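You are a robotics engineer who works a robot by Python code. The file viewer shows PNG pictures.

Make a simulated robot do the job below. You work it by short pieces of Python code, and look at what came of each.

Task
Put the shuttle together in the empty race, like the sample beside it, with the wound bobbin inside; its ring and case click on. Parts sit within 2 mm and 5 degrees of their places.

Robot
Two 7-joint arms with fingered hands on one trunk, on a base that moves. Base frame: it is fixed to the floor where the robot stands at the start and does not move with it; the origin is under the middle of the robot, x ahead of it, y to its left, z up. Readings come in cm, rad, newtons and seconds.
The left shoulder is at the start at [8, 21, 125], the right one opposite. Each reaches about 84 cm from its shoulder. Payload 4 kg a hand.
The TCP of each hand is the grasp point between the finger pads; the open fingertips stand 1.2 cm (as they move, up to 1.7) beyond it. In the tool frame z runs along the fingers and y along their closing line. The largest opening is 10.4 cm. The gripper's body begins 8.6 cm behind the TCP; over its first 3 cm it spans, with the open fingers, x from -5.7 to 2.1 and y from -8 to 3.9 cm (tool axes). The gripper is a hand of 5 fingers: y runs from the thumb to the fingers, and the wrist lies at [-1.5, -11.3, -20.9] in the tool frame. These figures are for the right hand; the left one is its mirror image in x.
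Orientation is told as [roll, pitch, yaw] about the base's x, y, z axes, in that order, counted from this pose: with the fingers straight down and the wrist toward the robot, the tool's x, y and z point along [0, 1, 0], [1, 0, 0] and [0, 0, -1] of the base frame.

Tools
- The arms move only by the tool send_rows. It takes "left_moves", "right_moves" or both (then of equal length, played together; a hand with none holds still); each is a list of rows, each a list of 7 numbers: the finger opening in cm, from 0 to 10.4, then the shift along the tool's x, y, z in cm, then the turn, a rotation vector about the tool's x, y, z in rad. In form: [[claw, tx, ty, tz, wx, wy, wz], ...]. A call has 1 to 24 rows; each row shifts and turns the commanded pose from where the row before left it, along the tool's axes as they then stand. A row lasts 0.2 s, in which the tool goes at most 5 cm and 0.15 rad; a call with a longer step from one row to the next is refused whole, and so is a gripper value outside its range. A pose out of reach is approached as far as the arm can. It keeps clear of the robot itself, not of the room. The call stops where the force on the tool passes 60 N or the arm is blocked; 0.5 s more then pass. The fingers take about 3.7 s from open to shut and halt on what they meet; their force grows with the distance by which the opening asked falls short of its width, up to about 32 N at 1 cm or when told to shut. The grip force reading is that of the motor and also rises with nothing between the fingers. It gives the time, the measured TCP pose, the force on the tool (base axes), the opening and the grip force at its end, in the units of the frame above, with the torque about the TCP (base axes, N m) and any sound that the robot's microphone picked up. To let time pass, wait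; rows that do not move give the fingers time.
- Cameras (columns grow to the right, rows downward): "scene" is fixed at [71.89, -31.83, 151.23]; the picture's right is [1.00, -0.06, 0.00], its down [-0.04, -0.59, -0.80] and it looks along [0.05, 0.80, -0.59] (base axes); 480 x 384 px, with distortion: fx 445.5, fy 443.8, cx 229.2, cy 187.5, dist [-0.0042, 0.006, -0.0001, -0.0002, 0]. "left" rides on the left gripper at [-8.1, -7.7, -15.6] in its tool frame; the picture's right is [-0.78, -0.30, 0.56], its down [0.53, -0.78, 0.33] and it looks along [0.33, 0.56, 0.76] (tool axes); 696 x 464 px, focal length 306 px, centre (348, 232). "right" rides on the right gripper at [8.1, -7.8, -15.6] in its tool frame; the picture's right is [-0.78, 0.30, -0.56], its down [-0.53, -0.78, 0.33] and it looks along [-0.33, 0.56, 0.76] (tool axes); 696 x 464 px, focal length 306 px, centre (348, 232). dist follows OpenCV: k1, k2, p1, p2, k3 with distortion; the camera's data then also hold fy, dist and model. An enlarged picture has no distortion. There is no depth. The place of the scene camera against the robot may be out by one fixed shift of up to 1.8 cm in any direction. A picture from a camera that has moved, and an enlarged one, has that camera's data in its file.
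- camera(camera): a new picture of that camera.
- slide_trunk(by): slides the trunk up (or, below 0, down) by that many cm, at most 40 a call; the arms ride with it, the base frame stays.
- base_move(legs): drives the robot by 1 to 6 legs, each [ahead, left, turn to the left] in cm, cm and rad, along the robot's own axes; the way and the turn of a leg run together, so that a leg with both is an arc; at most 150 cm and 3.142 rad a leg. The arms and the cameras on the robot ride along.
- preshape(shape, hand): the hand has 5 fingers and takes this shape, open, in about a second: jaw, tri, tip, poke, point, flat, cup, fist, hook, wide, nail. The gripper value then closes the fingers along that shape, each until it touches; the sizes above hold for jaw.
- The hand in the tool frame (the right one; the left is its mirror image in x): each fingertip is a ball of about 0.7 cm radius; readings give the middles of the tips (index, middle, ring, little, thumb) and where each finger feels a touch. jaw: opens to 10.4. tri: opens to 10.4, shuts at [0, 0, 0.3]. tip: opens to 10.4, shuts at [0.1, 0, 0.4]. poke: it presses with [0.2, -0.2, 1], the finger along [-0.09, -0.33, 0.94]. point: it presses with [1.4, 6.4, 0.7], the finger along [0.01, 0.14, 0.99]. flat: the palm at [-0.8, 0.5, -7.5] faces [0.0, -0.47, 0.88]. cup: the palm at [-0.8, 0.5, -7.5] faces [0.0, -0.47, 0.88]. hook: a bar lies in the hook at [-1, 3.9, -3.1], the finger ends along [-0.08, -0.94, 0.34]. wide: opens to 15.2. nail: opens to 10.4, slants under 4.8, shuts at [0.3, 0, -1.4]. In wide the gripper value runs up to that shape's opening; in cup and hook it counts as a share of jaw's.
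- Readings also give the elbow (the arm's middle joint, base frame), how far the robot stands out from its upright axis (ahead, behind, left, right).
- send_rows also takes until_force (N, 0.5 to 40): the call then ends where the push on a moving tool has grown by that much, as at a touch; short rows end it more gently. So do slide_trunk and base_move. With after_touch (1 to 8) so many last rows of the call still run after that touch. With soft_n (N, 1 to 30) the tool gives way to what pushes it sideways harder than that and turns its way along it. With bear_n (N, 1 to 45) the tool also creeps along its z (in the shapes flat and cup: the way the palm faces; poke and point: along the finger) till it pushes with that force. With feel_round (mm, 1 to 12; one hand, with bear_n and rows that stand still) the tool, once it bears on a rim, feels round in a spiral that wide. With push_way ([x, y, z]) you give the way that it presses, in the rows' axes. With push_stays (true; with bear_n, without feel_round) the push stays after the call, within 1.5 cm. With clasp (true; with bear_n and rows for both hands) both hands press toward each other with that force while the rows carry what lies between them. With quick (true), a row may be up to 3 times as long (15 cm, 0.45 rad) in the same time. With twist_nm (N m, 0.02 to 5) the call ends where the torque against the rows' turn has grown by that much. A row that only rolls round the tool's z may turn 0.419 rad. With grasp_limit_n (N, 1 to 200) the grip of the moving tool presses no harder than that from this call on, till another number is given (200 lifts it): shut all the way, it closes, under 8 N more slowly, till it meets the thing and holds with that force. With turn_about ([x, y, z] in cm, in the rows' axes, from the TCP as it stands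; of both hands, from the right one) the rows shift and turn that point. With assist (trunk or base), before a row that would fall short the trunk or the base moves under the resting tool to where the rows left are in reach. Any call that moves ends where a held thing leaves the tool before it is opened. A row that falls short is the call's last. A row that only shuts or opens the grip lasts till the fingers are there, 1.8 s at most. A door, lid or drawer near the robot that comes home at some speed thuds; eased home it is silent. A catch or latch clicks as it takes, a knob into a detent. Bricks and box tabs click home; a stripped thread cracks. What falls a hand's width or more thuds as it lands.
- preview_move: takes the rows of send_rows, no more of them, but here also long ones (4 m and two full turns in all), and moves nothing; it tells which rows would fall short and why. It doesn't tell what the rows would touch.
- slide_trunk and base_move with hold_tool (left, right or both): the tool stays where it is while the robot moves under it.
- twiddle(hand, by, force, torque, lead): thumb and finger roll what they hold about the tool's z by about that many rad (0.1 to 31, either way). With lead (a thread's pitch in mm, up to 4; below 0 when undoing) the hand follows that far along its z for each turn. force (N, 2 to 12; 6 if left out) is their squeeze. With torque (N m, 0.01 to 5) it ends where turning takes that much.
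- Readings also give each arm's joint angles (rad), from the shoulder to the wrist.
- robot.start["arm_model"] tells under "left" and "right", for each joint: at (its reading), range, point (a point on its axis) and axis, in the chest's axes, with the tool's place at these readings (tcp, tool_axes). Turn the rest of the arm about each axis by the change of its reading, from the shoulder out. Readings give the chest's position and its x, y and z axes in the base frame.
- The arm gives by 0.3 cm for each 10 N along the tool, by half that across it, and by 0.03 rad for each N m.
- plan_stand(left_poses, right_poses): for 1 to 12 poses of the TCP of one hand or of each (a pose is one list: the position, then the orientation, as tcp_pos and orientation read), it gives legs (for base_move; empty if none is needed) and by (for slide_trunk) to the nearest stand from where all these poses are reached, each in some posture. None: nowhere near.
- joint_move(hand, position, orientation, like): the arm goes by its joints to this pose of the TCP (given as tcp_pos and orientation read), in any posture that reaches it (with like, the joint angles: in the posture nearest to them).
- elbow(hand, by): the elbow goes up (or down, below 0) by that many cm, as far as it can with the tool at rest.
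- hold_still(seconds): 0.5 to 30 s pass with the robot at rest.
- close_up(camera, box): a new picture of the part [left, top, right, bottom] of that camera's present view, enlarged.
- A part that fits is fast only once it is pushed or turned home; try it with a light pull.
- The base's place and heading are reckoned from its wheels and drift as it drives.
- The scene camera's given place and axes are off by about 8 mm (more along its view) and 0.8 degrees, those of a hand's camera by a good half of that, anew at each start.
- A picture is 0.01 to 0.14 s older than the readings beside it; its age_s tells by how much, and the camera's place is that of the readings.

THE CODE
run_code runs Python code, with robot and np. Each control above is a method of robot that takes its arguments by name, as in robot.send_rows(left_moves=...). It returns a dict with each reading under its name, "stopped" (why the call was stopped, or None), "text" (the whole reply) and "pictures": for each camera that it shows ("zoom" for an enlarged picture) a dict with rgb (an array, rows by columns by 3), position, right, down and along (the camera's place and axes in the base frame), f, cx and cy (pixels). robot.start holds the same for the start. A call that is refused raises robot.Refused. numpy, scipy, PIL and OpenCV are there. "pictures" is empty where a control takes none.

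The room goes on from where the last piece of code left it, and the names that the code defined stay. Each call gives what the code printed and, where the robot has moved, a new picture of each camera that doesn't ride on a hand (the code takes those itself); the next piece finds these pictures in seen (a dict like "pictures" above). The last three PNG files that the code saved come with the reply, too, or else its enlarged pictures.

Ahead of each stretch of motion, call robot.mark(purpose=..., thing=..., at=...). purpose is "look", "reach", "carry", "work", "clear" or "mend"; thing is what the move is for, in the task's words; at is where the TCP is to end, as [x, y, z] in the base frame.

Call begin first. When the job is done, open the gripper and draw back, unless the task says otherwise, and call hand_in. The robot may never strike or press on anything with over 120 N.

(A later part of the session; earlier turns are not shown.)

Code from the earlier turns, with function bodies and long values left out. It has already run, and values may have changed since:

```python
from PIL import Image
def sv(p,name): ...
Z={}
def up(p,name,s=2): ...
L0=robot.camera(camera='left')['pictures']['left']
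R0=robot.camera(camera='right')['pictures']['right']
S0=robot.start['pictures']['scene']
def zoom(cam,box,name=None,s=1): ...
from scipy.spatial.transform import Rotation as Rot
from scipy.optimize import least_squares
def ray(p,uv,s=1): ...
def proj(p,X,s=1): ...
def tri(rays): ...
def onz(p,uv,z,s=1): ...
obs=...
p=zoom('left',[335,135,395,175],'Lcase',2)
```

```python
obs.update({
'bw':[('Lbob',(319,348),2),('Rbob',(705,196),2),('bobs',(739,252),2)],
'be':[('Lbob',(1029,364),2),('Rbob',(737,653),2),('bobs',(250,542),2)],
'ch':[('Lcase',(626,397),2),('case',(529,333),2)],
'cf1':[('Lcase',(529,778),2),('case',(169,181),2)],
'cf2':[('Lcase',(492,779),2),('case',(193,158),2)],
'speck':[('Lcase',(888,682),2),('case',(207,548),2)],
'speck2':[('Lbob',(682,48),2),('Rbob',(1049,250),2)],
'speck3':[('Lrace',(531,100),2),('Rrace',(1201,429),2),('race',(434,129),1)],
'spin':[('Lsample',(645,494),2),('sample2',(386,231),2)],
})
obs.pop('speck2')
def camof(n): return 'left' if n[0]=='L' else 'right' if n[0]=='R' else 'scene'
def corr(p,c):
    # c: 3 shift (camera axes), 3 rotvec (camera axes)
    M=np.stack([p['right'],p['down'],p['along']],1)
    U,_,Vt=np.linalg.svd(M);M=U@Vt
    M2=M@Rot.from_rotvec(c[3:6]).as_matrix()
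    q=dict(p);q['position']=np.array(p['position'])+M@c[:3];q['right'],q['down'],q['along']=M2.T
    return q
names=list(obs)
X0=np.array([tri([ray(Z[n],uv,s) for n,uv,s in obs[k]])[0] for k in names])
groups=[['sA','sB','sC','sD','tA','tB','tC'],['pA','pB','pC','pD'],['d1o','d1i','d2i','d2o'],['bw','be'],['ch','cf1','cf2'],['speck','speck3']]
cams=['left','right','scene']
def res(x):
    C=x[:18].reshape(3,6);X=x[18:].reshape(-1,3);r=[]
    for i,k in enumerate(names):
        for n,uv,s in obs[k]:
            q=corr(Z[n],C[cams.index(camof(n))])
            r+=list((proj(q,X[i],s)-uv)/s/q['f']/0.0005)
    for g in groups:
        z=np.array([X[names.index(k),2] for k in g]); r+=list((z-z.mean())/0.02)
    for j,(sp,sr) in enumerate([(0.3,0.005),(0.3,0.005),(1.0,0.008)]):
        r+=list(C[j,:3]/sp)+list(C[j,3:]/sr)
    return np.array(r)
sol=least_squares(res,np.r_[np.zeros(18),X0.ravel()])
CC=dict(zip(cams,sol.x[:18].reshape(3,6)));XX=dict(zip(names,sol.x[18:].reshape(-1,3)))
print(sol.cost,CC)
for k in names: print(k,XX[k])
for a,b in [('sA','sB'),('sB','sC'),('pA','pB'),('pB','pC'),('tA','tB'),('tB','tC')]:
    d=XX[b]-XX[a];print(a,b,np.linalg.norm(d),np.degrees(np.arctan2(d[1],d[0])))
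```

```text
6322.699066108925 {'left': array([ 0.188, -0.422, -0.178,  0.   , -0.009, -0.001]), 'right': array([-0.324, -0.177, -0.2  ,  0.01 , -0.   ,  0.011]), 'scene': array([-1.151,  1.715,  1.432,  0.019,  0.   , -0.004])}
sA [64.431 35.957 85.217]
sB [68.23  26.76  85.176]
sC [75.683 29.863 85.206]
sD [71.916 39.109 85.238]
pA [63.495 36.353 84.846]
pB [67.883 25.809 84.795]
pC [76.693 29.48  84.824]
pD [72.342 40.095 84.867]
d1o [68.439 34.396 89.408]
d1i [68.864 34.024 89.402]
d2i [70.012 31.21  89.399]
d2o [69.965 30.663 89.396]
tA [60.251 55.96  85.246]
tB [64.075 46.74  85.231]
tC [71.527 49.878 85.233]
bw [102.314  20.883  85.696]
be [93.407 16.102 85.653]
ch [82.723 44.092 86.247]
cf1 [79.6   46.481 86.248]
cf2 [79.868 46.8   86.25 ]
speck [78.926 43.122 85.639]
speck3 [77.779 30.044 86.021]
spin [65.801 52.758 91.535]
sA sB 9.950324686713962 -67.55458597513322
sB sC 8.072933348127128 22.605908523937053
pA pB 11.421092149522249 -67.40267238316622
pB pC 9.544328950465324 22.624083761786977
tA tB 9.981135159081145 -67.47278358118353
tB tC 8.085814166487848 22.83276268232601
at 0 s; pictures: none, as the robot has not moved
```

```python
obs.pop('speck3');groups=groups[:-1]
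names=list(obs)
X0=np.array([tri([ray(Z[n],uv,s) for n,uv,s in obs[k]])[0] for k in names])
sol=least_squares(res,np.r_[np.zeros(18),X0.ravel()])
CC=dict(zip(cams,sol.x[:18].reshape(3,6)));XX=dict(zip(names,sol.x[18:].reshape(-1,3)))
print(sol.cost,CC)
for k in names: print(k,XX[k],[np.round(proj(corr(Z[n],CC[camof(n)]),XX[k],s)-uv,1) for n,uv,s in obs[k]])
for a,b in [('sA','sB'),('sB','sC'),('pA','pB'),('pB','pC'),('tA','tB'),('tB','tC')]:
    d=XX[b]-XX[a];print(a,b,np.linalg.norm(d),np.degrees(np.arctan2(d[1],d[0])))
```

```text
10.494601741285317 {'left': array([-0.062, -0.016, -0.091, -0.004,  0.002, -0.003]), 'right': array([-0.026, -0.074,  0.024, -0.004,  0.005, -0.001]), 'scene': array([-0.445,  1.323,  0.099,  0.002,  0.004, -0.006])}
sA [65.154 36.109 82.846] [array([0.3, 0.4]), array([ 0.1, -0.1]), array([ 0.2, -0. ])]
sB [69.138 26.532 82.841] [array([ 0.4, -0.2]), array([-0.1, -0.3]), array([-0.2, -0.1])]
sC [76.847 29.742 82.851] [array([-0.3,  2.7]), array([ 1.4, -0.1]), array([-0.4, -0.5])]
sD [72.886 39.325 82.843] [array([ 0.1, -0.6]), array([-0.2, -0. ])]
pA [64.151 36.494 82.513] [array([-1.5, -1.4]), array([-0.4,  0.7]), array([-0.1,  1. ])]
pB [68.749 25.527 82.502] [array([ 1.4, -1. ]), array([-0.6, -0.4]), array([ 0.5, -0.4])]
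pC [77.853 29.323 82.508] [array([-0.3, -0.3]), array([ 0. , -0.1]), array([-0.5,  0.4])]
pD [73.271 40.302 82.514] [array([-0.7,  0.8]), array([0.3, 0.2])]
d1o [69.31  34.482 87.3  ] [array([-0.1, -0.6]), array([-0.2,  0.1]), array([-0.1,  0.9])]
d1i [69.752 34.095 87.295] [array([ 0.2, -0. ]), array([ 0.2, -0. ]), array([-1.2, -3.4])]
d2i [70.953 31.176 87.304] [array([ 0.2, -0.1]), array([-0.3, -0. ]), array([1.6, 2. ])]
d2o [70.907 30.608 87.304] [array([-0.2,  0.5]), array([ 0.2, -0.1]), array([-0.7,  1.7])]
tA [60.761 56.909 82.846] [array([-0. ,  0.1]), array([0.1, 0.1])]
tB [64.759 47.345 82.845] [array([0.2, 0.1]), array([ 0.2, -0.2])]
tC [72.461 50.585 82.843] [array([0.4, 0. ]), array([ 0.2, -0.8])]
bw [104.219  20.423  83.531] [array([ 0.1, -0.2]), array([-0.2,  0.1]), array([ 0.2, -0.1])]
be [95.067 15.489 83.53 ] [array([-0.3, -0.5]), array([-0.2,  0.2]), array([-0.1,  0.1])]
ch [84.09  44.613 83.861] [array([-0.1,  0.4]), array([0.6, 1.1])]
cf1 [80.852 47.087 83.858] [array([-0. , -0.5]), array([-0.8, -0.8])]
cf2 [81.128 47.418 83.859] [array([0.2, 0.1]), array([ 0.3, -0.5])]
speck [81.018 44.065 81.777] [array([0.4, 0.2]), array([ 0.6, -0.9])]
spin [66.636 53.708 89.243] [array([-0.2, -0.1]), array([-0.6,  1. ])]
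sA sB 10.372500713701877 -67.41467824968223
sB sC 8.350763788619789 22.611635739192227
pA pB 11.892346434220315 -67.2511988568279
pB pC 9.863381387562114 22.635912192373087
tA tB 10.365914534019668 -67.31695561778696
tB tC 8.355626585714543 22.812289399808865
at 0 s; pictures: none, as the robot has not moved
```

```python
import cv2
from scipy.ndimage import map_coordinates,gaussian_filter
def P(n): return corr(Z[n],CC[camof(n)])
def circ(c,r,z,a0=0,a1=360,n=90):
    a=np.radians(np.linspace(a0,a1,n));return np.c_[c[0]+r*np.cos(a),c[1]+r*np.sin(a),np.full(n,z)]
def fitc(pts):
    pts=np.array(pts)[:,:2]
    A=np.c_[2*pts,np.ones(len(pts))];s=np.linalg.lstsq(A,(pts**2).sum(1),rcond=None)[0]
    r=np.sqrt(s[2]+s[0]**2+s[1]**2);return s[:2],round(r,3),round(np.std(np.linalg.norm(pts-s[:2],axis=1)),3)
def fit3(views,z0):
    # views: list of (pic, scale, pts); circle with free height
    c,r,_=fitc([onz(p,uv,z0,s) for p,s,pts in views for uv in pts])
    f=lambda x:[np.linalg.norm(onz(p,uv,x[2],s)[:2]-x[:2])-x[3] for p,s,pts in views for uv in pts]
    s=least_squares(f,[c[0],c[1],z0,r]);return s.x,np.std(s.fun).round(3)
print('rim outer',fit3([(P('race2'),2,[(115,345),(400,151),(665,345),(250,177),(560,196)]),(P('Rrace'),2,[(451,220),(600,119),(957,360),(800,173),(900,255),(500,141)]),(P('Lrace'),2,[(339,380),(570,166),(450,205),(380,270),(660,199)])],87.6))
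print('pocket top inner (chamfer low)',fit3([(P('race2'),2,[(390,221),(300,236),(500,243),(570,295),(593,350)]),(P('Rrace'),2,[(528,255),(560,198),(640,180),(750,206),(850,279),(893,360)]),(P('Lrace'),2,[(391,375),(420,295),(490,238),(560,222),(620,236)])],87.3))
print('pocket floor',fit3([(P('race2'),2,[(400,257),(300,273),(500,277),(570,330)]),(P('Rrace'),2,[(560,232),(640,212),(750,234),(850,308),(885,360)]),(P('Lrace'),2,[(402,390),(430,314),(500,255),(570,237),(620,246)])],86.8))
print('case top',fit3([(P('case'),2,[(365,335),(535,440),(693,335),(530,227),(420,412),(640,414)]),(P('Lcase'),2,[(487,450),(766,340),(700,254),(700,475),(530,535),(530,338)])],83.86))
for z in (81.75,81.9):
  print('case bot',z,fitc([onz(P('case'),uv,z,2) for uv in [(356,495),(400,568),(520,604),(640,570),(682,505)]]))
print('case bot',fit3([(P('case'),2,[(356,495),(400,568),(520,604),(640,570),(682,505)]),(P('Lcase'),2,[(873,460),(840,560),(780,620),(690,650),(630,634)])],81.8))
print('bob top',fit3([(P('bobs'),2,[(651,237),(720,185),(828,270),(760,320),(790,208),(690,299)]),(P('Lbob'),2,[(218,400),(380,256),(421,295),(260,441),(290,289),(350,405)]),(P('Rbob'),2,[(633,158),(665,130),(775,235),(745,263)])],83.5))
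print('bob bot',fit3([(P('bobs'),2,[(630,315),(670,375),(735,394),(790,374)]),(P('Lbob'),2,[(471,415),(420,508),(315,552),(280,535)]),(P('Rbob'),2,[(592,245),(630,312),(700,344),(728,332)])],81.8))
print('sample ring top out',fit3([(P('sample2'),2,[(155,290),(400,155),(622,285),(390,426),(230,387),(560,380),(230,188)]),(P('Lsample'),2,[(568,540),(640,624),(770,470),(720,395),(730,572),(590,603)])],88.3))
print('sample ring top in',fit3([(P('sample2'),2,[(231,290),(390,380),(547,285),(280,354),(500,353)]),(P('Lsample'),2,[(733,485),(655,585),(710,550),(700,434)])],88.3))
print('sample case top',fit3([(P('sample2'),2,[(258,232),(390,305),(514,232),(385,160),(300,286),(470,288)]),(P('Lsample'),2,[(589,515),(630,561),(701,475),(680,532)])],89.3))
print('sample rim',fit3([(P('sample2'),2,[(135,345),(150,291),(648,335),(635,283),(390,495),(200,443),(580,445)]),(P('Lsample'),2,[(790,480),(740,398),(660,645),(760,570)])],87.6))
p=zoom('scene',[192,151,232,183],'ring',2)
p=zoom('left',[280,237,322,267],'Lring',1)
p=zoom('left',[318,210,378,250],'Lsample2',2)
```

```text
rim outer (array([71.002, 32.928, 87.672,  3.16 ]), np.float64(0.039))
pocket top inner (chamfer low) (array([71.024, 32.943, 87.335,  2.314]), np.float64(0.027))
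pocket floor (array([71.021, 32.918, 86.8  ,  2.303]), np.float64(0.037))
case top (array([84.076, 44.609, 83.898,  1.563]), np.float64(0.026))
case bot 81.75 (array([84.087, 44.697]), np.float64(1.576), np.float64(0.018))
case bot 81.9 (array([84.06 , 44.527]), np.float64(1.573), np.float64(0.018))
case bot (array([84.074, 44.612, 81.818,  1.568]), np.float64(0.016))
bob top (array([104.221,  20.425,  83.53 ,   1.349]), np.float64(0.015))
bob bot (array([104.21 ,  20.414,  81.723,   1.324]), np.float64(0.02))
sample ring top out (array([66.656, 53.689, 88.448,  2.892]), np.float64(0.063))
sample ring top in (array([66.672, 53.775, 88.362,  1.941]), np.float64(0.028))
sample case top (array([66.657, 53.783, 89.19 ,  1.573]), np.float64(0.031))
sample rim (array([66.707, 53.793, 87.615,  3.172]), np.float64(0.116))
at 0 s; pictures: ring.png, Lring.png, Lsample2.png
```

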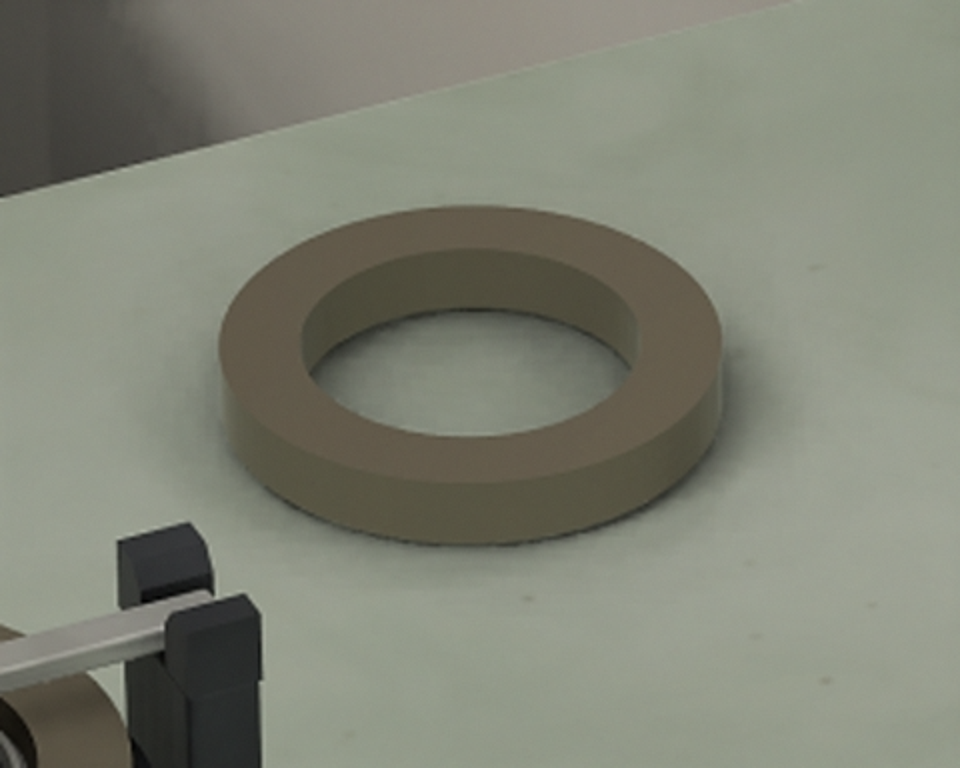

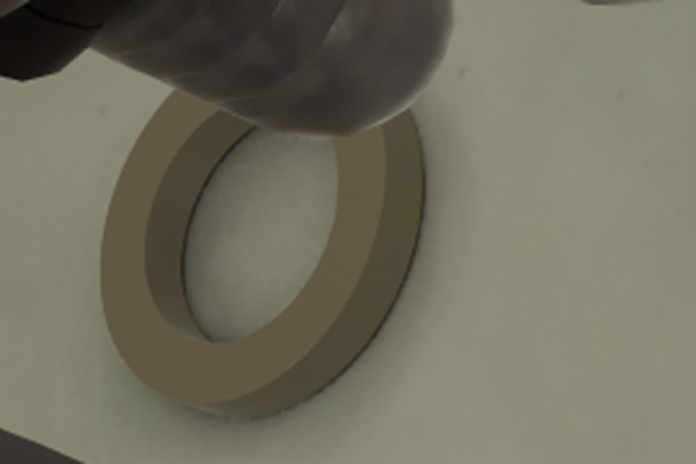

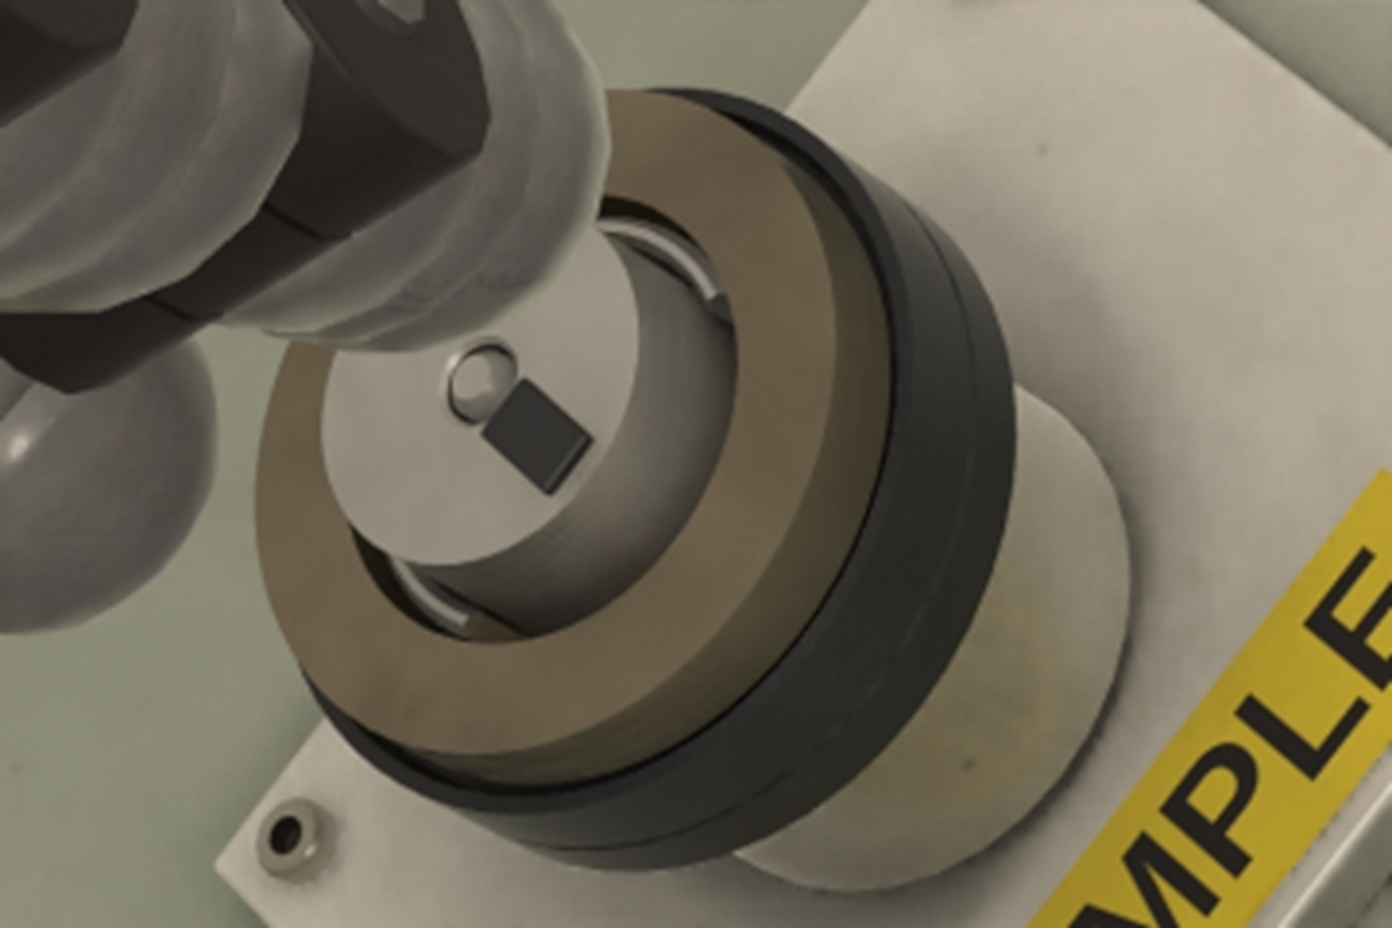

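```python
ZT=81.78
ph=P('hook')
print('disc bot',fitc([onz(ph,uv,ZT,2) for uv in [(324,410),(350,453),(400,479),(470,489),(540,480)]]))
for z in (0.15,0.2,0.25): print('disc top',z,fitc([onz(ph,uv,ZT+z,2) for uv in [(325,395),(350,438),(400,463),(470,472),(540,463),(400,318),(440,311),(500,318),(570,345)]]))
hc=fitc([onz(ph,uv,ZT+0.2,2) for uv in [(325,395),(350,438),(400,463),(470,472),(540,463),(400,318),(440,311),(500,318),(570,345)]])[0]
def height(p,uv,xy,s):
    f=lambda z:proj(p,[xy[0],xy[1],z[0]],s)-uv
    r=least_squares(f,[83]);return r.x[0],r.fun
def pol(X,c): d=X[:2]-c[:2];return round(np.linalg.norm(d),3),round(np.degrees(np.arctan2(d[1],d[0])),1)
print('pin top',height(ph,(482,228),hc,2))
for b,t in [((268,381),(270,333)),((599,503),(605,457))]:
    X=onz(ph,b,ZT,2);print(X,pol(X,hc),height(ph,t,X,2))
for b,t in [((308,337),(312,290)),((583,440),(587,393))]:
    X=onz(ph,b,ZT+0.7,2);print(X,pol(X,hc),height(ph,t,X,2))
print('pin d',np.linalg.norm(onz(ph,(442,390),ZT+.2,2)-onz(ph,(492,390),ZT+.2,2)))
print('ring top out',fit3([(P('ring'),2,[(219,345),(470,205),(722,340),(470,482),(300,443),(640,444),(300,241),(640,240)]),(P('Lring'),1,[(100,270),(130,152),(130,370),(205,403),(330,320),(385,170)])],82.8))
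print('ring top in',fit3([(P('ring'),2,[(302,340),(470,248),(639,340),(470,436)]),(P('Lring'),1,[(145,250),(215,343),(339,190),(300,292),(180,152)])],82.8))
print('ring bot',fit3([(P('ring'),2,[(470,544),(300,506),(640,505),(222,410),(720,405)]),(P('Lring'),1,[(424,190),(380,320),(255,416),(320,392)])],81.8))
rc=np.array([71.015,32.93])
for k in ['d1o','d1i','d2i','d2o']: print(k,pol(XX[k],rc))
print('case finger',pol(XX['cf1'],XX['ch']),pol(XX['cf2'],XX['ch']))
# fork
for nm,o in dict(notchL=[('Rrace',(749,78),2),('Lrace',(336,244),2)],notchR=[('Rrace',(797,102),2),('Lrace',(358,215),2)],topL=[('Rrace',(703,12),2),('Lrace',(290,249),2)],topR=[('Rrace',(836,81),2),('Lrace',(363,162),2),('race2',(689,175),2)]).items():
    X,e=tri([ray(P(n),uv,s) for n,uv,s in o]);print(nm,X,e,pol(X,rc))
sc=np.array([66.66,53.76])
for uv in [(712,296),(466,622)]: print('sample hook wall end',pol(onz(P('Lsample2'),uv,88.2,2),sc))
S0c=corr(S0,CC['scene'])
for uv in [(74,188),(281,139),(479,318),(140,383),(280,280),(158,326)]: print(uv,onz(S0c,uv,ZT))
```

```text
disc bot (array([92.464, 65.761]), np.float64(1.529), np.float64(0.012))
disc top 0.15 (array([92.527, 65.959]), np.float64(1.614), np.float64(0.029))
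disc top 0.2 (array([92.512, 65.887]), np.float64(1.613), np.float64(0.029))
disc top 0.25 (array([92.496, 65.815]), np.float64(1.612), np.float64(0.029))
pin top (np.float64(84.210695804427), array([-3.791, -0.365]))
[90.394 66.5   81.78 ] (np.float64(2.205), np.float64(163.9)) (np.float64(82.43744410059396), array([1.978, 0.165]))
[93.757 63.913 81.78 ] (np.float64(2.334), np.float64(-57.8)) (np.float64(82.40908830641197), array([-1.096, -0.117]))
[90.779 66.341 82.48 ] (np.float64(1.791), np.float64(165.3)) (np.float64(83.12129108448445), array([0.023, 0.002]))
[93.556 64.152 82.48 ] (np.float64(2.025), np.float64(-59.0)) (np.float64(83.11583442431036), array([0.916, 0.096]))
pin d 0.5679885189995937
ring top out (array([73.255, 69.736, 82.715,  2.872]), np.float64(0.026))
ring top in (array([73.236, 69.734, 82.698,  1.944]), np.float64(0.013))
ring bot (array([73.243, 69.737, 81.855,  2.867]), np.float64(0.026))
d1o (np.float64(2.306), np.float64(137.7))
d1i (np.float64(1.719), np.float64(137.3))
d2i (np.float64(1.755), np.float64(-92.0))
d2o (np.float64(2.325), np.float64(-92.7))
case finger (np.float64(4.074), np.float64(142.6)) (np.float64(4.079), np.float64(136.6))
notchL [74.062 34.535 88.754] [0.01, 0.01] (np.float64(3.444), np.float64(27.8))
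notchR [74.329 33.964 88.714] [0.01, 0.01] (np.float64(3.471), np.float64(17.3))
topL [74.035 35.205 89.361] [0.0, 0.0] (np.float64(3.781), np.float64(37.0))
topR [74.484 33.432 89.532] [0.03, 0.03, 0.04] (np.float64(3.505), np.float64(8.2))
sample hook wall end (np.float64(1.771), np.float64(-87.2))
sample hook wall end (np.float64(1.784), np.float64(132.9))
(74, 188) [37.571 62.155 81.78 ]
(281, 139) [94.821 84.66  81.78 ]
(479, 318) [121.467  16.965  81.78 ]
(140, 383) [59.891  7.56  81.78 ]
(280, 280) [85.874 28.216 81.78 ]
(158, 326) [62.043 18.432 81.78 ]
at 0 s; pictures: none, as the robot has not moved
```

```python
TY=np.radians(22.6);U=np.array([np.cos(TY),np.sin(TY),0]);V=np.array([-np.sin(TY),np.cos(TY),0])
d=np.radians
LP=[[92.5,65.85,83.5,0,0,TY+d(20)],[92.5,65.85,93,0,0,TY+d(20)],[71,32.9,88.5,0,0,TY+d(-10)],[73.25,69.7,82.8,0,0,TY],[84.1,44.6,83.5,0,0,TY+d(35)],[71,32.9,89,0,0,TY+d(-82)],[71,32.9,96,0,0,TY+d(-82)]]
RP=[[104.2,20.4,83.3,0,0,TY],[71,32.9,89,0,0,TY+d(30)]]
r=robot.plan_stand(left_poses=LP,right_poses=RP);print(r['text'])
zoom('scene',[0,250,110,338],'fing',2)
zoom('scene',[20,40,100,110],'fing2',2)
zoom('left',[330,340,435,410],'Lthumb',1)
```

```text
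legs: [[45.0, 15.0, 0.0], [0.0, 0.0, 0.262]]
by: 0.0
at 0 s; pictures: scene, fing.png, fing2.png, Lthumb.png
```

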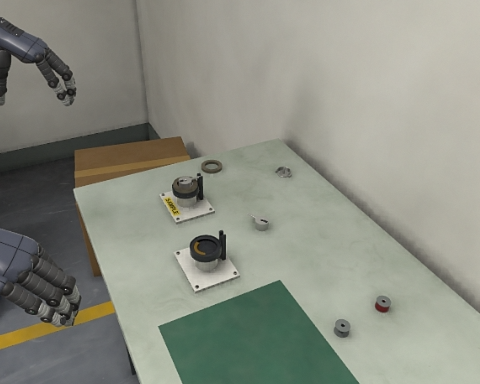

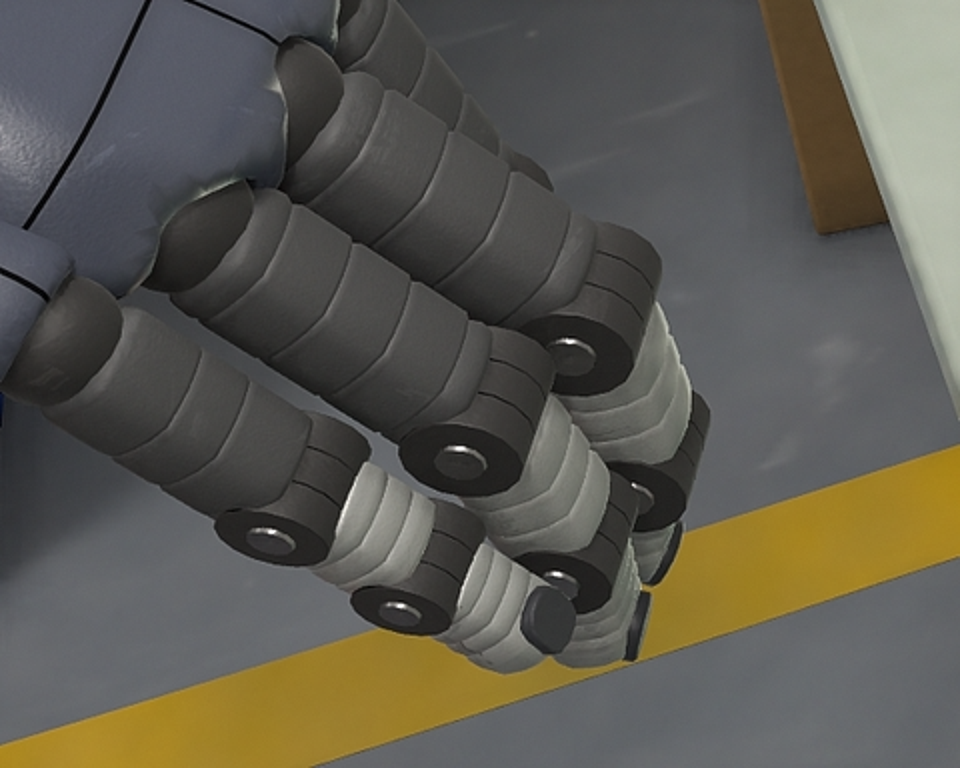

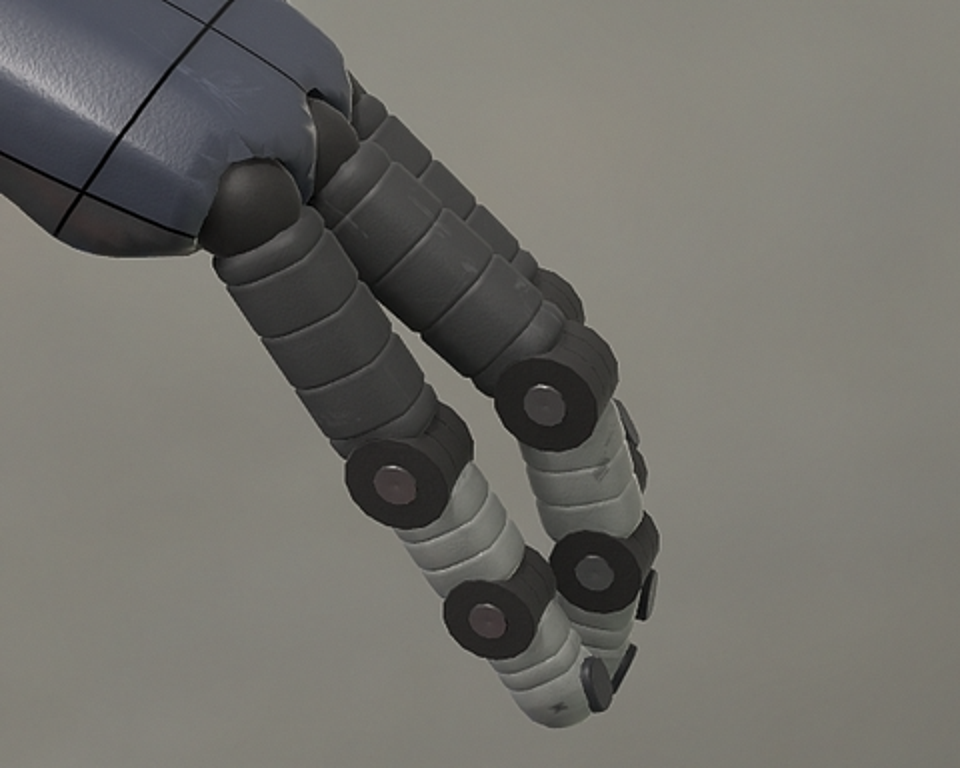

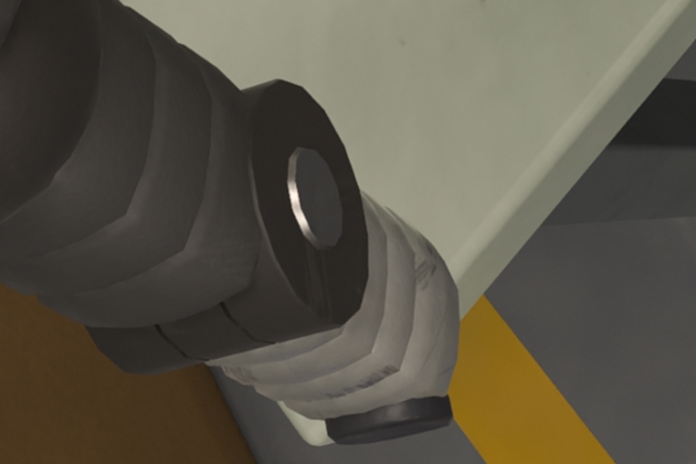

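```python
zoom('right',[0,330,200,463],'Rbase',1)
zoom('left',[496,330,696,463],'Lbase',1)
a=zoom('left',[340,0,696,237]);b=zoom('left',[200,260,506,464]);c=zoom('right',[150,150,450,350])
Z['Lt1'],Z['Lt2'],Z['Rt1']=a,b,c
Image.fromarray(np.vstack([a['rgb'],b['rgb'],c['rgb']])).save('legs.png')
def uvw(X): dd=np.array(X)-np.array([71.015,32.93,0]);return np.array([dd@U,dd@V,dd[2]])
R0c=corr(R0,CC['right']);L0c=corr(L0,CC['left'])
print('table right front',uvw(onz(R0c,(377,262),ZT)))
for z in (10,20,30,40): print(z,onz(R0c,(75,436),z),onz(R0c,(150,458),z),onz(L0c,(688,363),z),onz(L0c,(672,435),z))
```

```text
table right front [-19.245 -43.375  81.78 ]
10 [24.146 11.005 10.   ] [24.058 -7.937 10.   ] [24.545  9.44  10.   ] [11.791 23.078 10.   ]
20 [25.684 11.054 20.   ] [25.604 -6.213 20.   ] [25.301 11.445 20.   ] [13.594 23.963 20.   ]
30 [27.223 11.103 30.   ] [27.15  -4.489 30.   ] [26.056 13.451 30.   ] [15.396 24.849 30.   ]
40 [28.761 11.152 40.   ] [28.696 -2.765 40.   ] [26.811 15.456 40.   ] [17.199 25.734 40.   ]
at 0 s; pictures: Rbase.png, Lbase.png, legs.png
```

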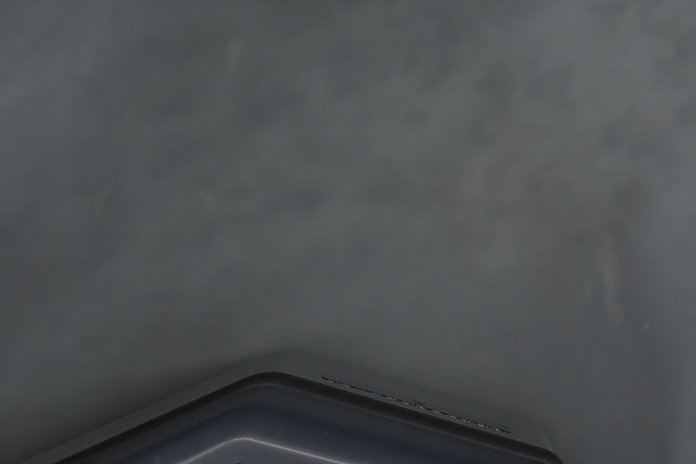

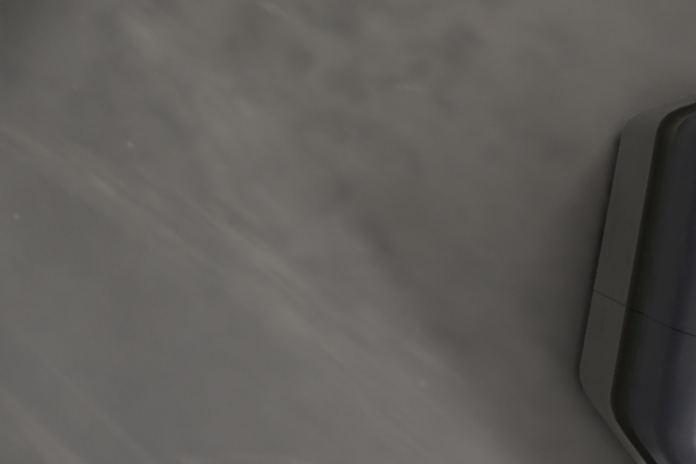

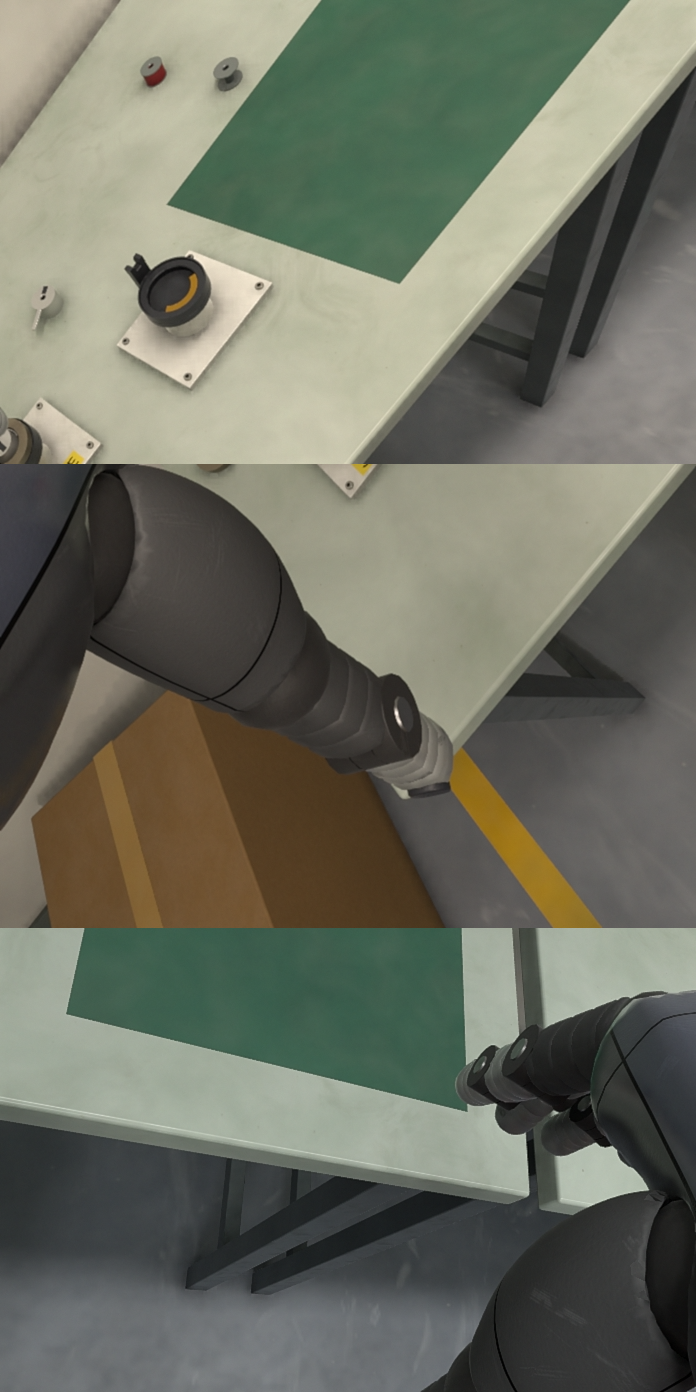

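```python
AM=robot.start['arm_model']
RB=np.array([[0,1,0],[1,0,0],[0,0,-1.]]).T
def Rof(o): return Rot.from_euler('xyz',o).as_matrix()@RB
def Oof(R): return Rot.from_matrix(R@RB.T).as_euler('xyz')
def fk(h,q):
    m=AM[h];R=np.eye(3);t=np.zeros(3);pts=[]
    for i in range(7):
        a=np.array(m['axis'][i]);a=a/np.linalg.norm(a);p=np.array(m['point'][i])
        pts.append(R@p+t)
        Ri=Rot.from_rotvec(a*(q[i]-m['at'][i])).as_matrix()
        t=R@(p-Ri@p)+t;R=R@Ri
    return R@np.array(m['tcp'])+t,R@np.array(m['tool_axes']).T,np.array(pts)
def ik(h,p,R,q0=None):
    m=AM[h];lo,hi=np.array(m['range']).T
    q0=np.clip(m['at'] if q0 is None else q0,lo+.02,hi-.02)
    def f(q):
        a,b,_=fk(h,q);return np.r_[a-p,20*Rot.from_matrix(b@R.T).as_rotvec(),0.02*(q-q0),0.1*((q-(lo+hi)/2)/((hi-lo)/2))**4]
    s=least_squares(f,q0,bounds=(lo,hi),max_nfev=150);return s.x,np.linalg.norm(s.fun[:6])
print('legs',uvw(onz(P('Lt1'),(521,399),0)),uvw(onz(P('Lt2'),(645,697-464),0)))
poses=[('left','hook',(32.5,22.1,83.8),15),('left','hookup',(32.5,22.1,90),15),('left','race',(0,0,89),-15),('left','raceup',(0,0,96),-15),('left','ring',(16.2,33.1,83),0),('left','case',(16.55,5.76,83.5),35),('left','caseR',(0,0,89),-82),('left','caseRup',(0,0,95),-82),('right','bob',(25.85,-24.3,83.5),0),('right','race',(0,0,89),30),('left','bob',(25.85,-24.3,83.5),-40)]
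for su,sv_,zt in [(-39,0,125),(-39,0,120),(-37,0,125),(-42,0,118)]:
    print(su,sv_,zt)
    for h,n,p,y in poses:
        q,e=ik(h,np.array(p)-[su,sv_,zt],Rof([0,0,d(y)]));pts=fk(h,q)[2]
        print('  ',h,n,round(e,2),q.round(2),'elbow',(pts[3]+[su,sv_,zt]).round(0),'ext',np.linalg.norm(pts[5]-pts[1]).round(1))
```

```text
legs [-12.384 -38.243   0.   ] [-15.574  34.09    0.   ]
-39 0 125
   left hook 0.0 [ 0.23  0.99 -0.85  0.59  0.33 -0.86  0.62] elbow [ -8.  28. 108.] ext 56.3
   left hookup 0.0 [ 0.29  1.04 -0.87  0.75  0.37 -1.04  0.61] elbow [ -7.  30. 109.] ext 54.3
   left race 0.0 [ 0.35  0.16 -1.11  1.95 -0.17 -1.45  0.51] elbow [-28.  24.  95.] ext 30.5
   left raceup 0.0 [ 0.42  1.19 -1.7   2.05  0.54 -1.51  1.38] elbow [ -7.  34. 114.] ext 27.7
   left ring 0.0 [ 0.9   0.48 -0.79  1.36  0.43 -1.07 -0.14] elbow [-24.  32.  98.] ext 44.1
   left case 0.0 [-0.04  0.64 -0.8   1.18 -0.19 -1.52  1.36] elbow [-14.  22. 100.] ext 47.5
   left caseR 0.0 [ 0.68  0.7  -1.42  1.73  1.06 -1.24 -0.58] elbow [-18.  34. 102.] ext 35.9
   left caseRup 0.0 [ 0.65  0.91 -1.4   1.81  1.21 -1.26 -0.42] elbow [-14.  37. 107.] ext 33.8
   right bob 0.0 [ 0.39  0.69 -0.57  1.02  0.29 -0.98  0.1 ] elbow [-15. -29. 101.] ext 50.4
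   right race 0.0 [-0.    0.09 -0.6   1.95 -0.   -1.38  0.09] elbow [-30. -22.  95.] ext 30.4
   left bob 3.99 [-0.63  1.2  -1.01  0.03  1.02 -0.47 -0.04] elbow [ -8.   6. 113.] ext 59.9
-39 0 120
   left hook 0.0 [ 0.28  1.03 -0.86  0.73  0.36 -1.01  0.62] elbow [ -8.  29. 104.] ext 54.7
   left hookup 0.0 [ 0.32  1.12 -0.89  0.83  0.43 -1.15  0.62] elbow [ -7.  31. 106.] ext 53.3
   left race 0.0 [ 0.46  1.03 -1.69  2.03  0.41 -1.52  1.27] elbow [ -9.  34. 105.] ext 28.3
   left raceup 0.0 [ 0.38  1.45 -1.64  2.09  0.79 -1.5   1.47] elbow [ -4.  34. 117.] ext 26.6
   left ring 0.0 [ 0.95  0.57 -0.86  1.47  0.47 -1.19 -0.05] elbow [-24.  34.  94.] ext 41.9
   left case 0.0 [-0.1   0.65 -0.65  1.29 -0.24 -1.64  1.25] elbow [-14.  20.  95.] ext 45.6
   left caseR 0.0 [ 0.65  0.88 -1.41  1.8   1.18 -1.25 -0.44] elbow [-14.  36. 101.] ext 34.1
   left caseRup 0.0 [ 0.61  1.09 -1.35  1.85  1.34 -1.27 -0.31] elbow [-11.  38. 106.] ext 32.8
   right bob 0.0 [ 0.42  0.74 -0.59  1.13  0.31 -1.12  0.13] elbow [-14. -30.  97.] ext 48.6
   right race 0.0 [ 0.5   0.48 -1.29  2.03  0.23 -1.53  0.46] elbow [-20. -29.  93.] ext 28.2
   left bob 2.75 [-0.63  1.29 -0.92  0.03  0.95 -0.58 -0.05] elbow [ -7.   5. 111.] ext 59.9
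-37 0 125
   left hook 0.0 [ 0.3   0.92 -0.86  0.75  0.28 -0.93  0.65] elbow [ -8.  29. 106.] ext 54.4
   left hookup 0.0 [ 0.35  0.99 -0.89  0.89  0.34 -1.1   0.64] elbow [ -7.  31. 107.] ext 52.4
   left race 0.0 [ 0.36  0.06 -1.12  2.   -0.24 -1.45  0.47] elbow [-29.  23.  95.] ext 29.2
   left raceup 0.0 [ 0.4   1.23 -1.75  2.11  0.55 -1.53  1.48] elbow [ -4.  34. 115.] ext 26.2
   left ring 0.0 [ 0.93  0.41 -0.75  1.44  0.39 -1.11 -0.19] elbow [-24.  30.  97.] ext 42.5
   left case 0.0 [-0.09  0.54 -0.67  1.27 -0.29 -1.54  1.31] elbow [-15.  21.  99.] ext 46.0
   left caseR 0.0 [ 0.74  0.67 -1.48  1.8   1.02 -1.25 -0.55] elbow [-17.  35. 101.] ext 34.2
   left caseRup 0.0 [ 0.68  0.9  -1.44  1.89  1.17 -1.26 -0.37] elbow [-12.  37. 106.] ext 32.0
   right bob 0.0 [ 0.43  0.62 -0.57  1.13  0.26 -1.02  0.1 ] elbow [-15. -29. 100.] ext 48.6
   right race 0.0 [-0.07  0.02 -0.55  2.   -0.05 -1.38  0.09] elbow [-30. -22.  95.] ext 28.9
   left bob 2.77 [-0.65  1.2  -0.95  0.03  0.95 -0.5  -0.02] elbow [ -6.   5. 113.] ext 59.9
-42 0 118
   left hook 0.0 [ 0.19  1.16 -0.84  0.51  0.43 -0.95  0.56] elbow [ -8.  27. 105.] ext 57.0
   left hookup 0.0 [ 0.23  1.23 -0.85  0.62  0.47 -1.1   0.55] elbow [ -8.  29. 107.] ext 55.9
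   left race 0.0 [ 0.44  1.14 -1.62  1.96  0.54 -1.48  1.25] elbow [-10.  34. 106.] ext 30.0
   left raceup 0.0 [ 0.4   1.47 -1.56  2.01  0.86 -1.48  1.36] elbow [ -8.  34. 115.] ext 28.9
   left ring 0.0 [ 0.9   0.72 -0.91  1.37  0.55 -1.18  0.03] elbow [-24.  37.  95.] ext 43.9
   left case 0.0 [ 0.15  1.13 -1.45  1.19  0.48 -1.56  1.65] elbow [ -8.  27. 105.] ext 47.5
   left caseR 0.0 [ 0.58  0.97 -1.34  1.71  1.27 -1.26 -0.47] elbow [-15.  36. 101.] ext 36.4
   left caseRup 0.0 [ 0.56  1.16 -1.29  1.74  1.43 -1.29 -0.36] elbow [-12.  37. 106.] ext 35.5
   right bob 0.0 [ 0.36  0.86 -0.56  0.99  0.35 -1.11  0.12] elbow [-14. -30.  97.] ext 50.9
   right race 0.0 [ 0.45  0.67 -1.25  1.96  0.39 -1.52  0.53] elbow [-19. -31.  94.] ext 30.1
   left bob 4.2 [-0.6   1.32 -1.    0.03  1.04 -0.57 -0.08] elbow [-10.   6. 110.] ext 59.9
at 0 s; pictures: none, as the robot has not moved
```

```python
RC=np.array([71.015,32.93,0])
def W(u,v,z): return RC+u*U+v*V+[0,0,z]
goal=W(-39.5,-1.5,0)[:2]-np.array([-0.38,-0.16])
th=TY;c,s=np.cos(th/2),np.sin(th/2)
leg=np.array([[c,s],[-s,c]])@goal/(s/(th/2))
print(leg)
robot.mark(purpose='reach',thing='shuttle hook (drive up to the table)',at=W(2.5,40.5,116).tolist())
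r=robot.base_move(legs=[[float(leg[0]),float(leg[1]),float(th)]]);print(r['text']);last=r
L1=robot.camera(camera='left')['pictures']['left']; R1=robot.camera(camera='right')['pictures']['right']
Image.fromarray(np.vstack([L1['rgb'],R1['rgb']])).save('hands.png')
```

```text
[38.302  9.308]
time: 3.3
left_tcp_pos: [59.46, 70.88, 115.98]
left_orientation: [-0.003, 0.004, 0.377]
left_wrist_force: [-0.7, 0.3, -0.4]
left_wrist_torque: [-0.04, 0.04, 0.0]
left_finger_gap: 10.38
left_grasp_force: 0.1
left_shape: jaw
left_fingertips: [[-0.64, 5.77, 0.28], [1.12, 5.9, 0.41], [2.86, 6.0, -0.03], [4.23, 5.66, -1.93], [0.08, -5.85, 0.19]]
left_joint angles: [1.185, 1.114, -0.468, 1.822, 1.031, -2.014, 0.019]
left_elbow: [35.21, 65.04, 109.96]
right_tcp_pos: [80.57, 37.63, 107.42]
right_orientation: [-0.004, 0.004, 0.377]
right_wrist_force: [-0.1, -0.3, -0.5]
right_wrist_torque: [0.03, 0.02, 0.0]
right_finger_gap: 10.38
right_grasp_force: 0.1
right_shape: jaw
right_fingertips: [[0.57, 5.79, 0.14], [-1.1, 5.98, 0.41], [-2.84, 5.97, 0.0], [-4.25, 5.68, -1.99], [-0.09, -5.96, 0.2]]
right_joint angles: [-0.19, 0.956, -0.648, 1.662, 0.106, -1.984, 0.806]
right_elbow: [72.1, 11.63, 106.43]
trunk travel left (down, up): [-62.5, 21.5]
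robot x, y, heading: [35.68, 16.42, 0.377]
stands out: [56.9, 27.0, 52.6, 28.3]
chest position: [36.29, 16.77, 124.94]
chest axes: [[0.9302, 0.367, -0.0031], [-0.367, 0.9302, -0.0018], [0.0022, 0.0028, 1.0]]
at 3 s; pictures: scene, hands.png
```

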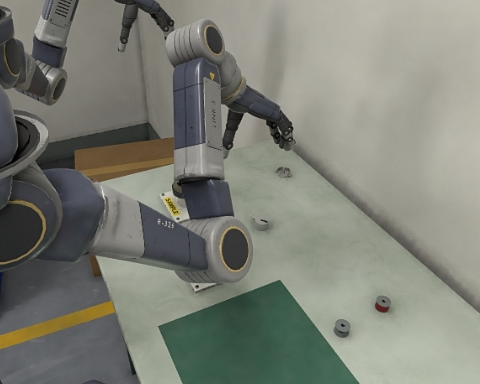

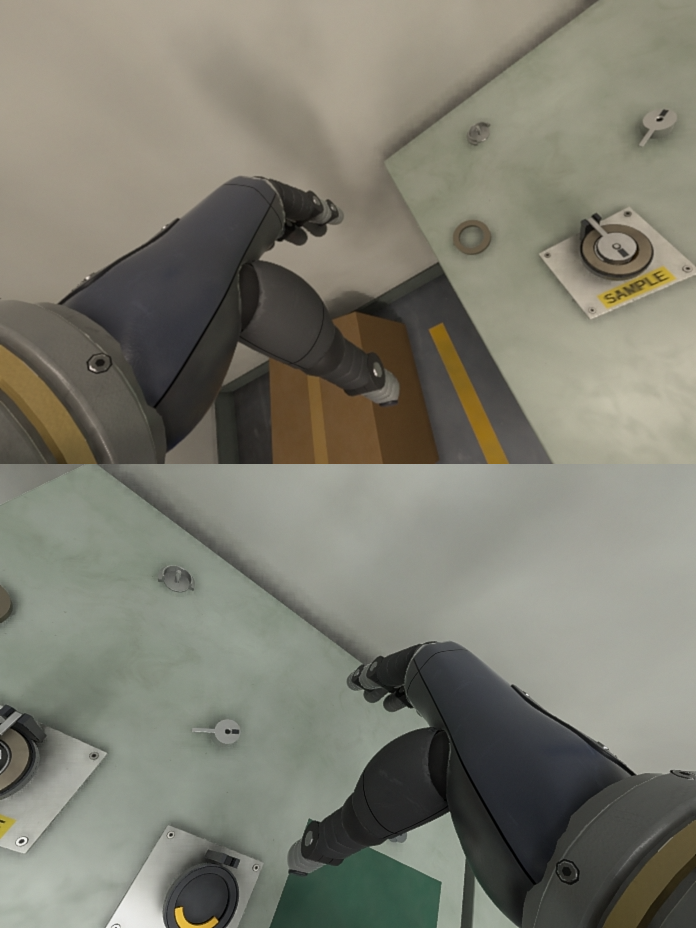

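```python
zoom('right',[135,350,305,463],'Rrace1',2)
zoom('right',[147,95,207,135],'Rhook1',2)
zoom('left',[525,203,696,323],'Lsample1',2)
zoom('left',[449,113,509,153],'Lhook1',2)
zoom('left',[625,103,695,150],'Lcase1',2)
zoom('right',[185,246,250,290],'Rcase1',2)
zoom('right',[0,280,165,390],'Rsample1',2)
zoom('left',[437,214,507,261],'Lring1',2)
for n in ['Rrace1','Rhook1','Lsample1']: up(Z[n],n+'.png',2)
```

```text
at 3 s; pictures: Rrace1.png, Rhook1.png, Lsample1.png
```

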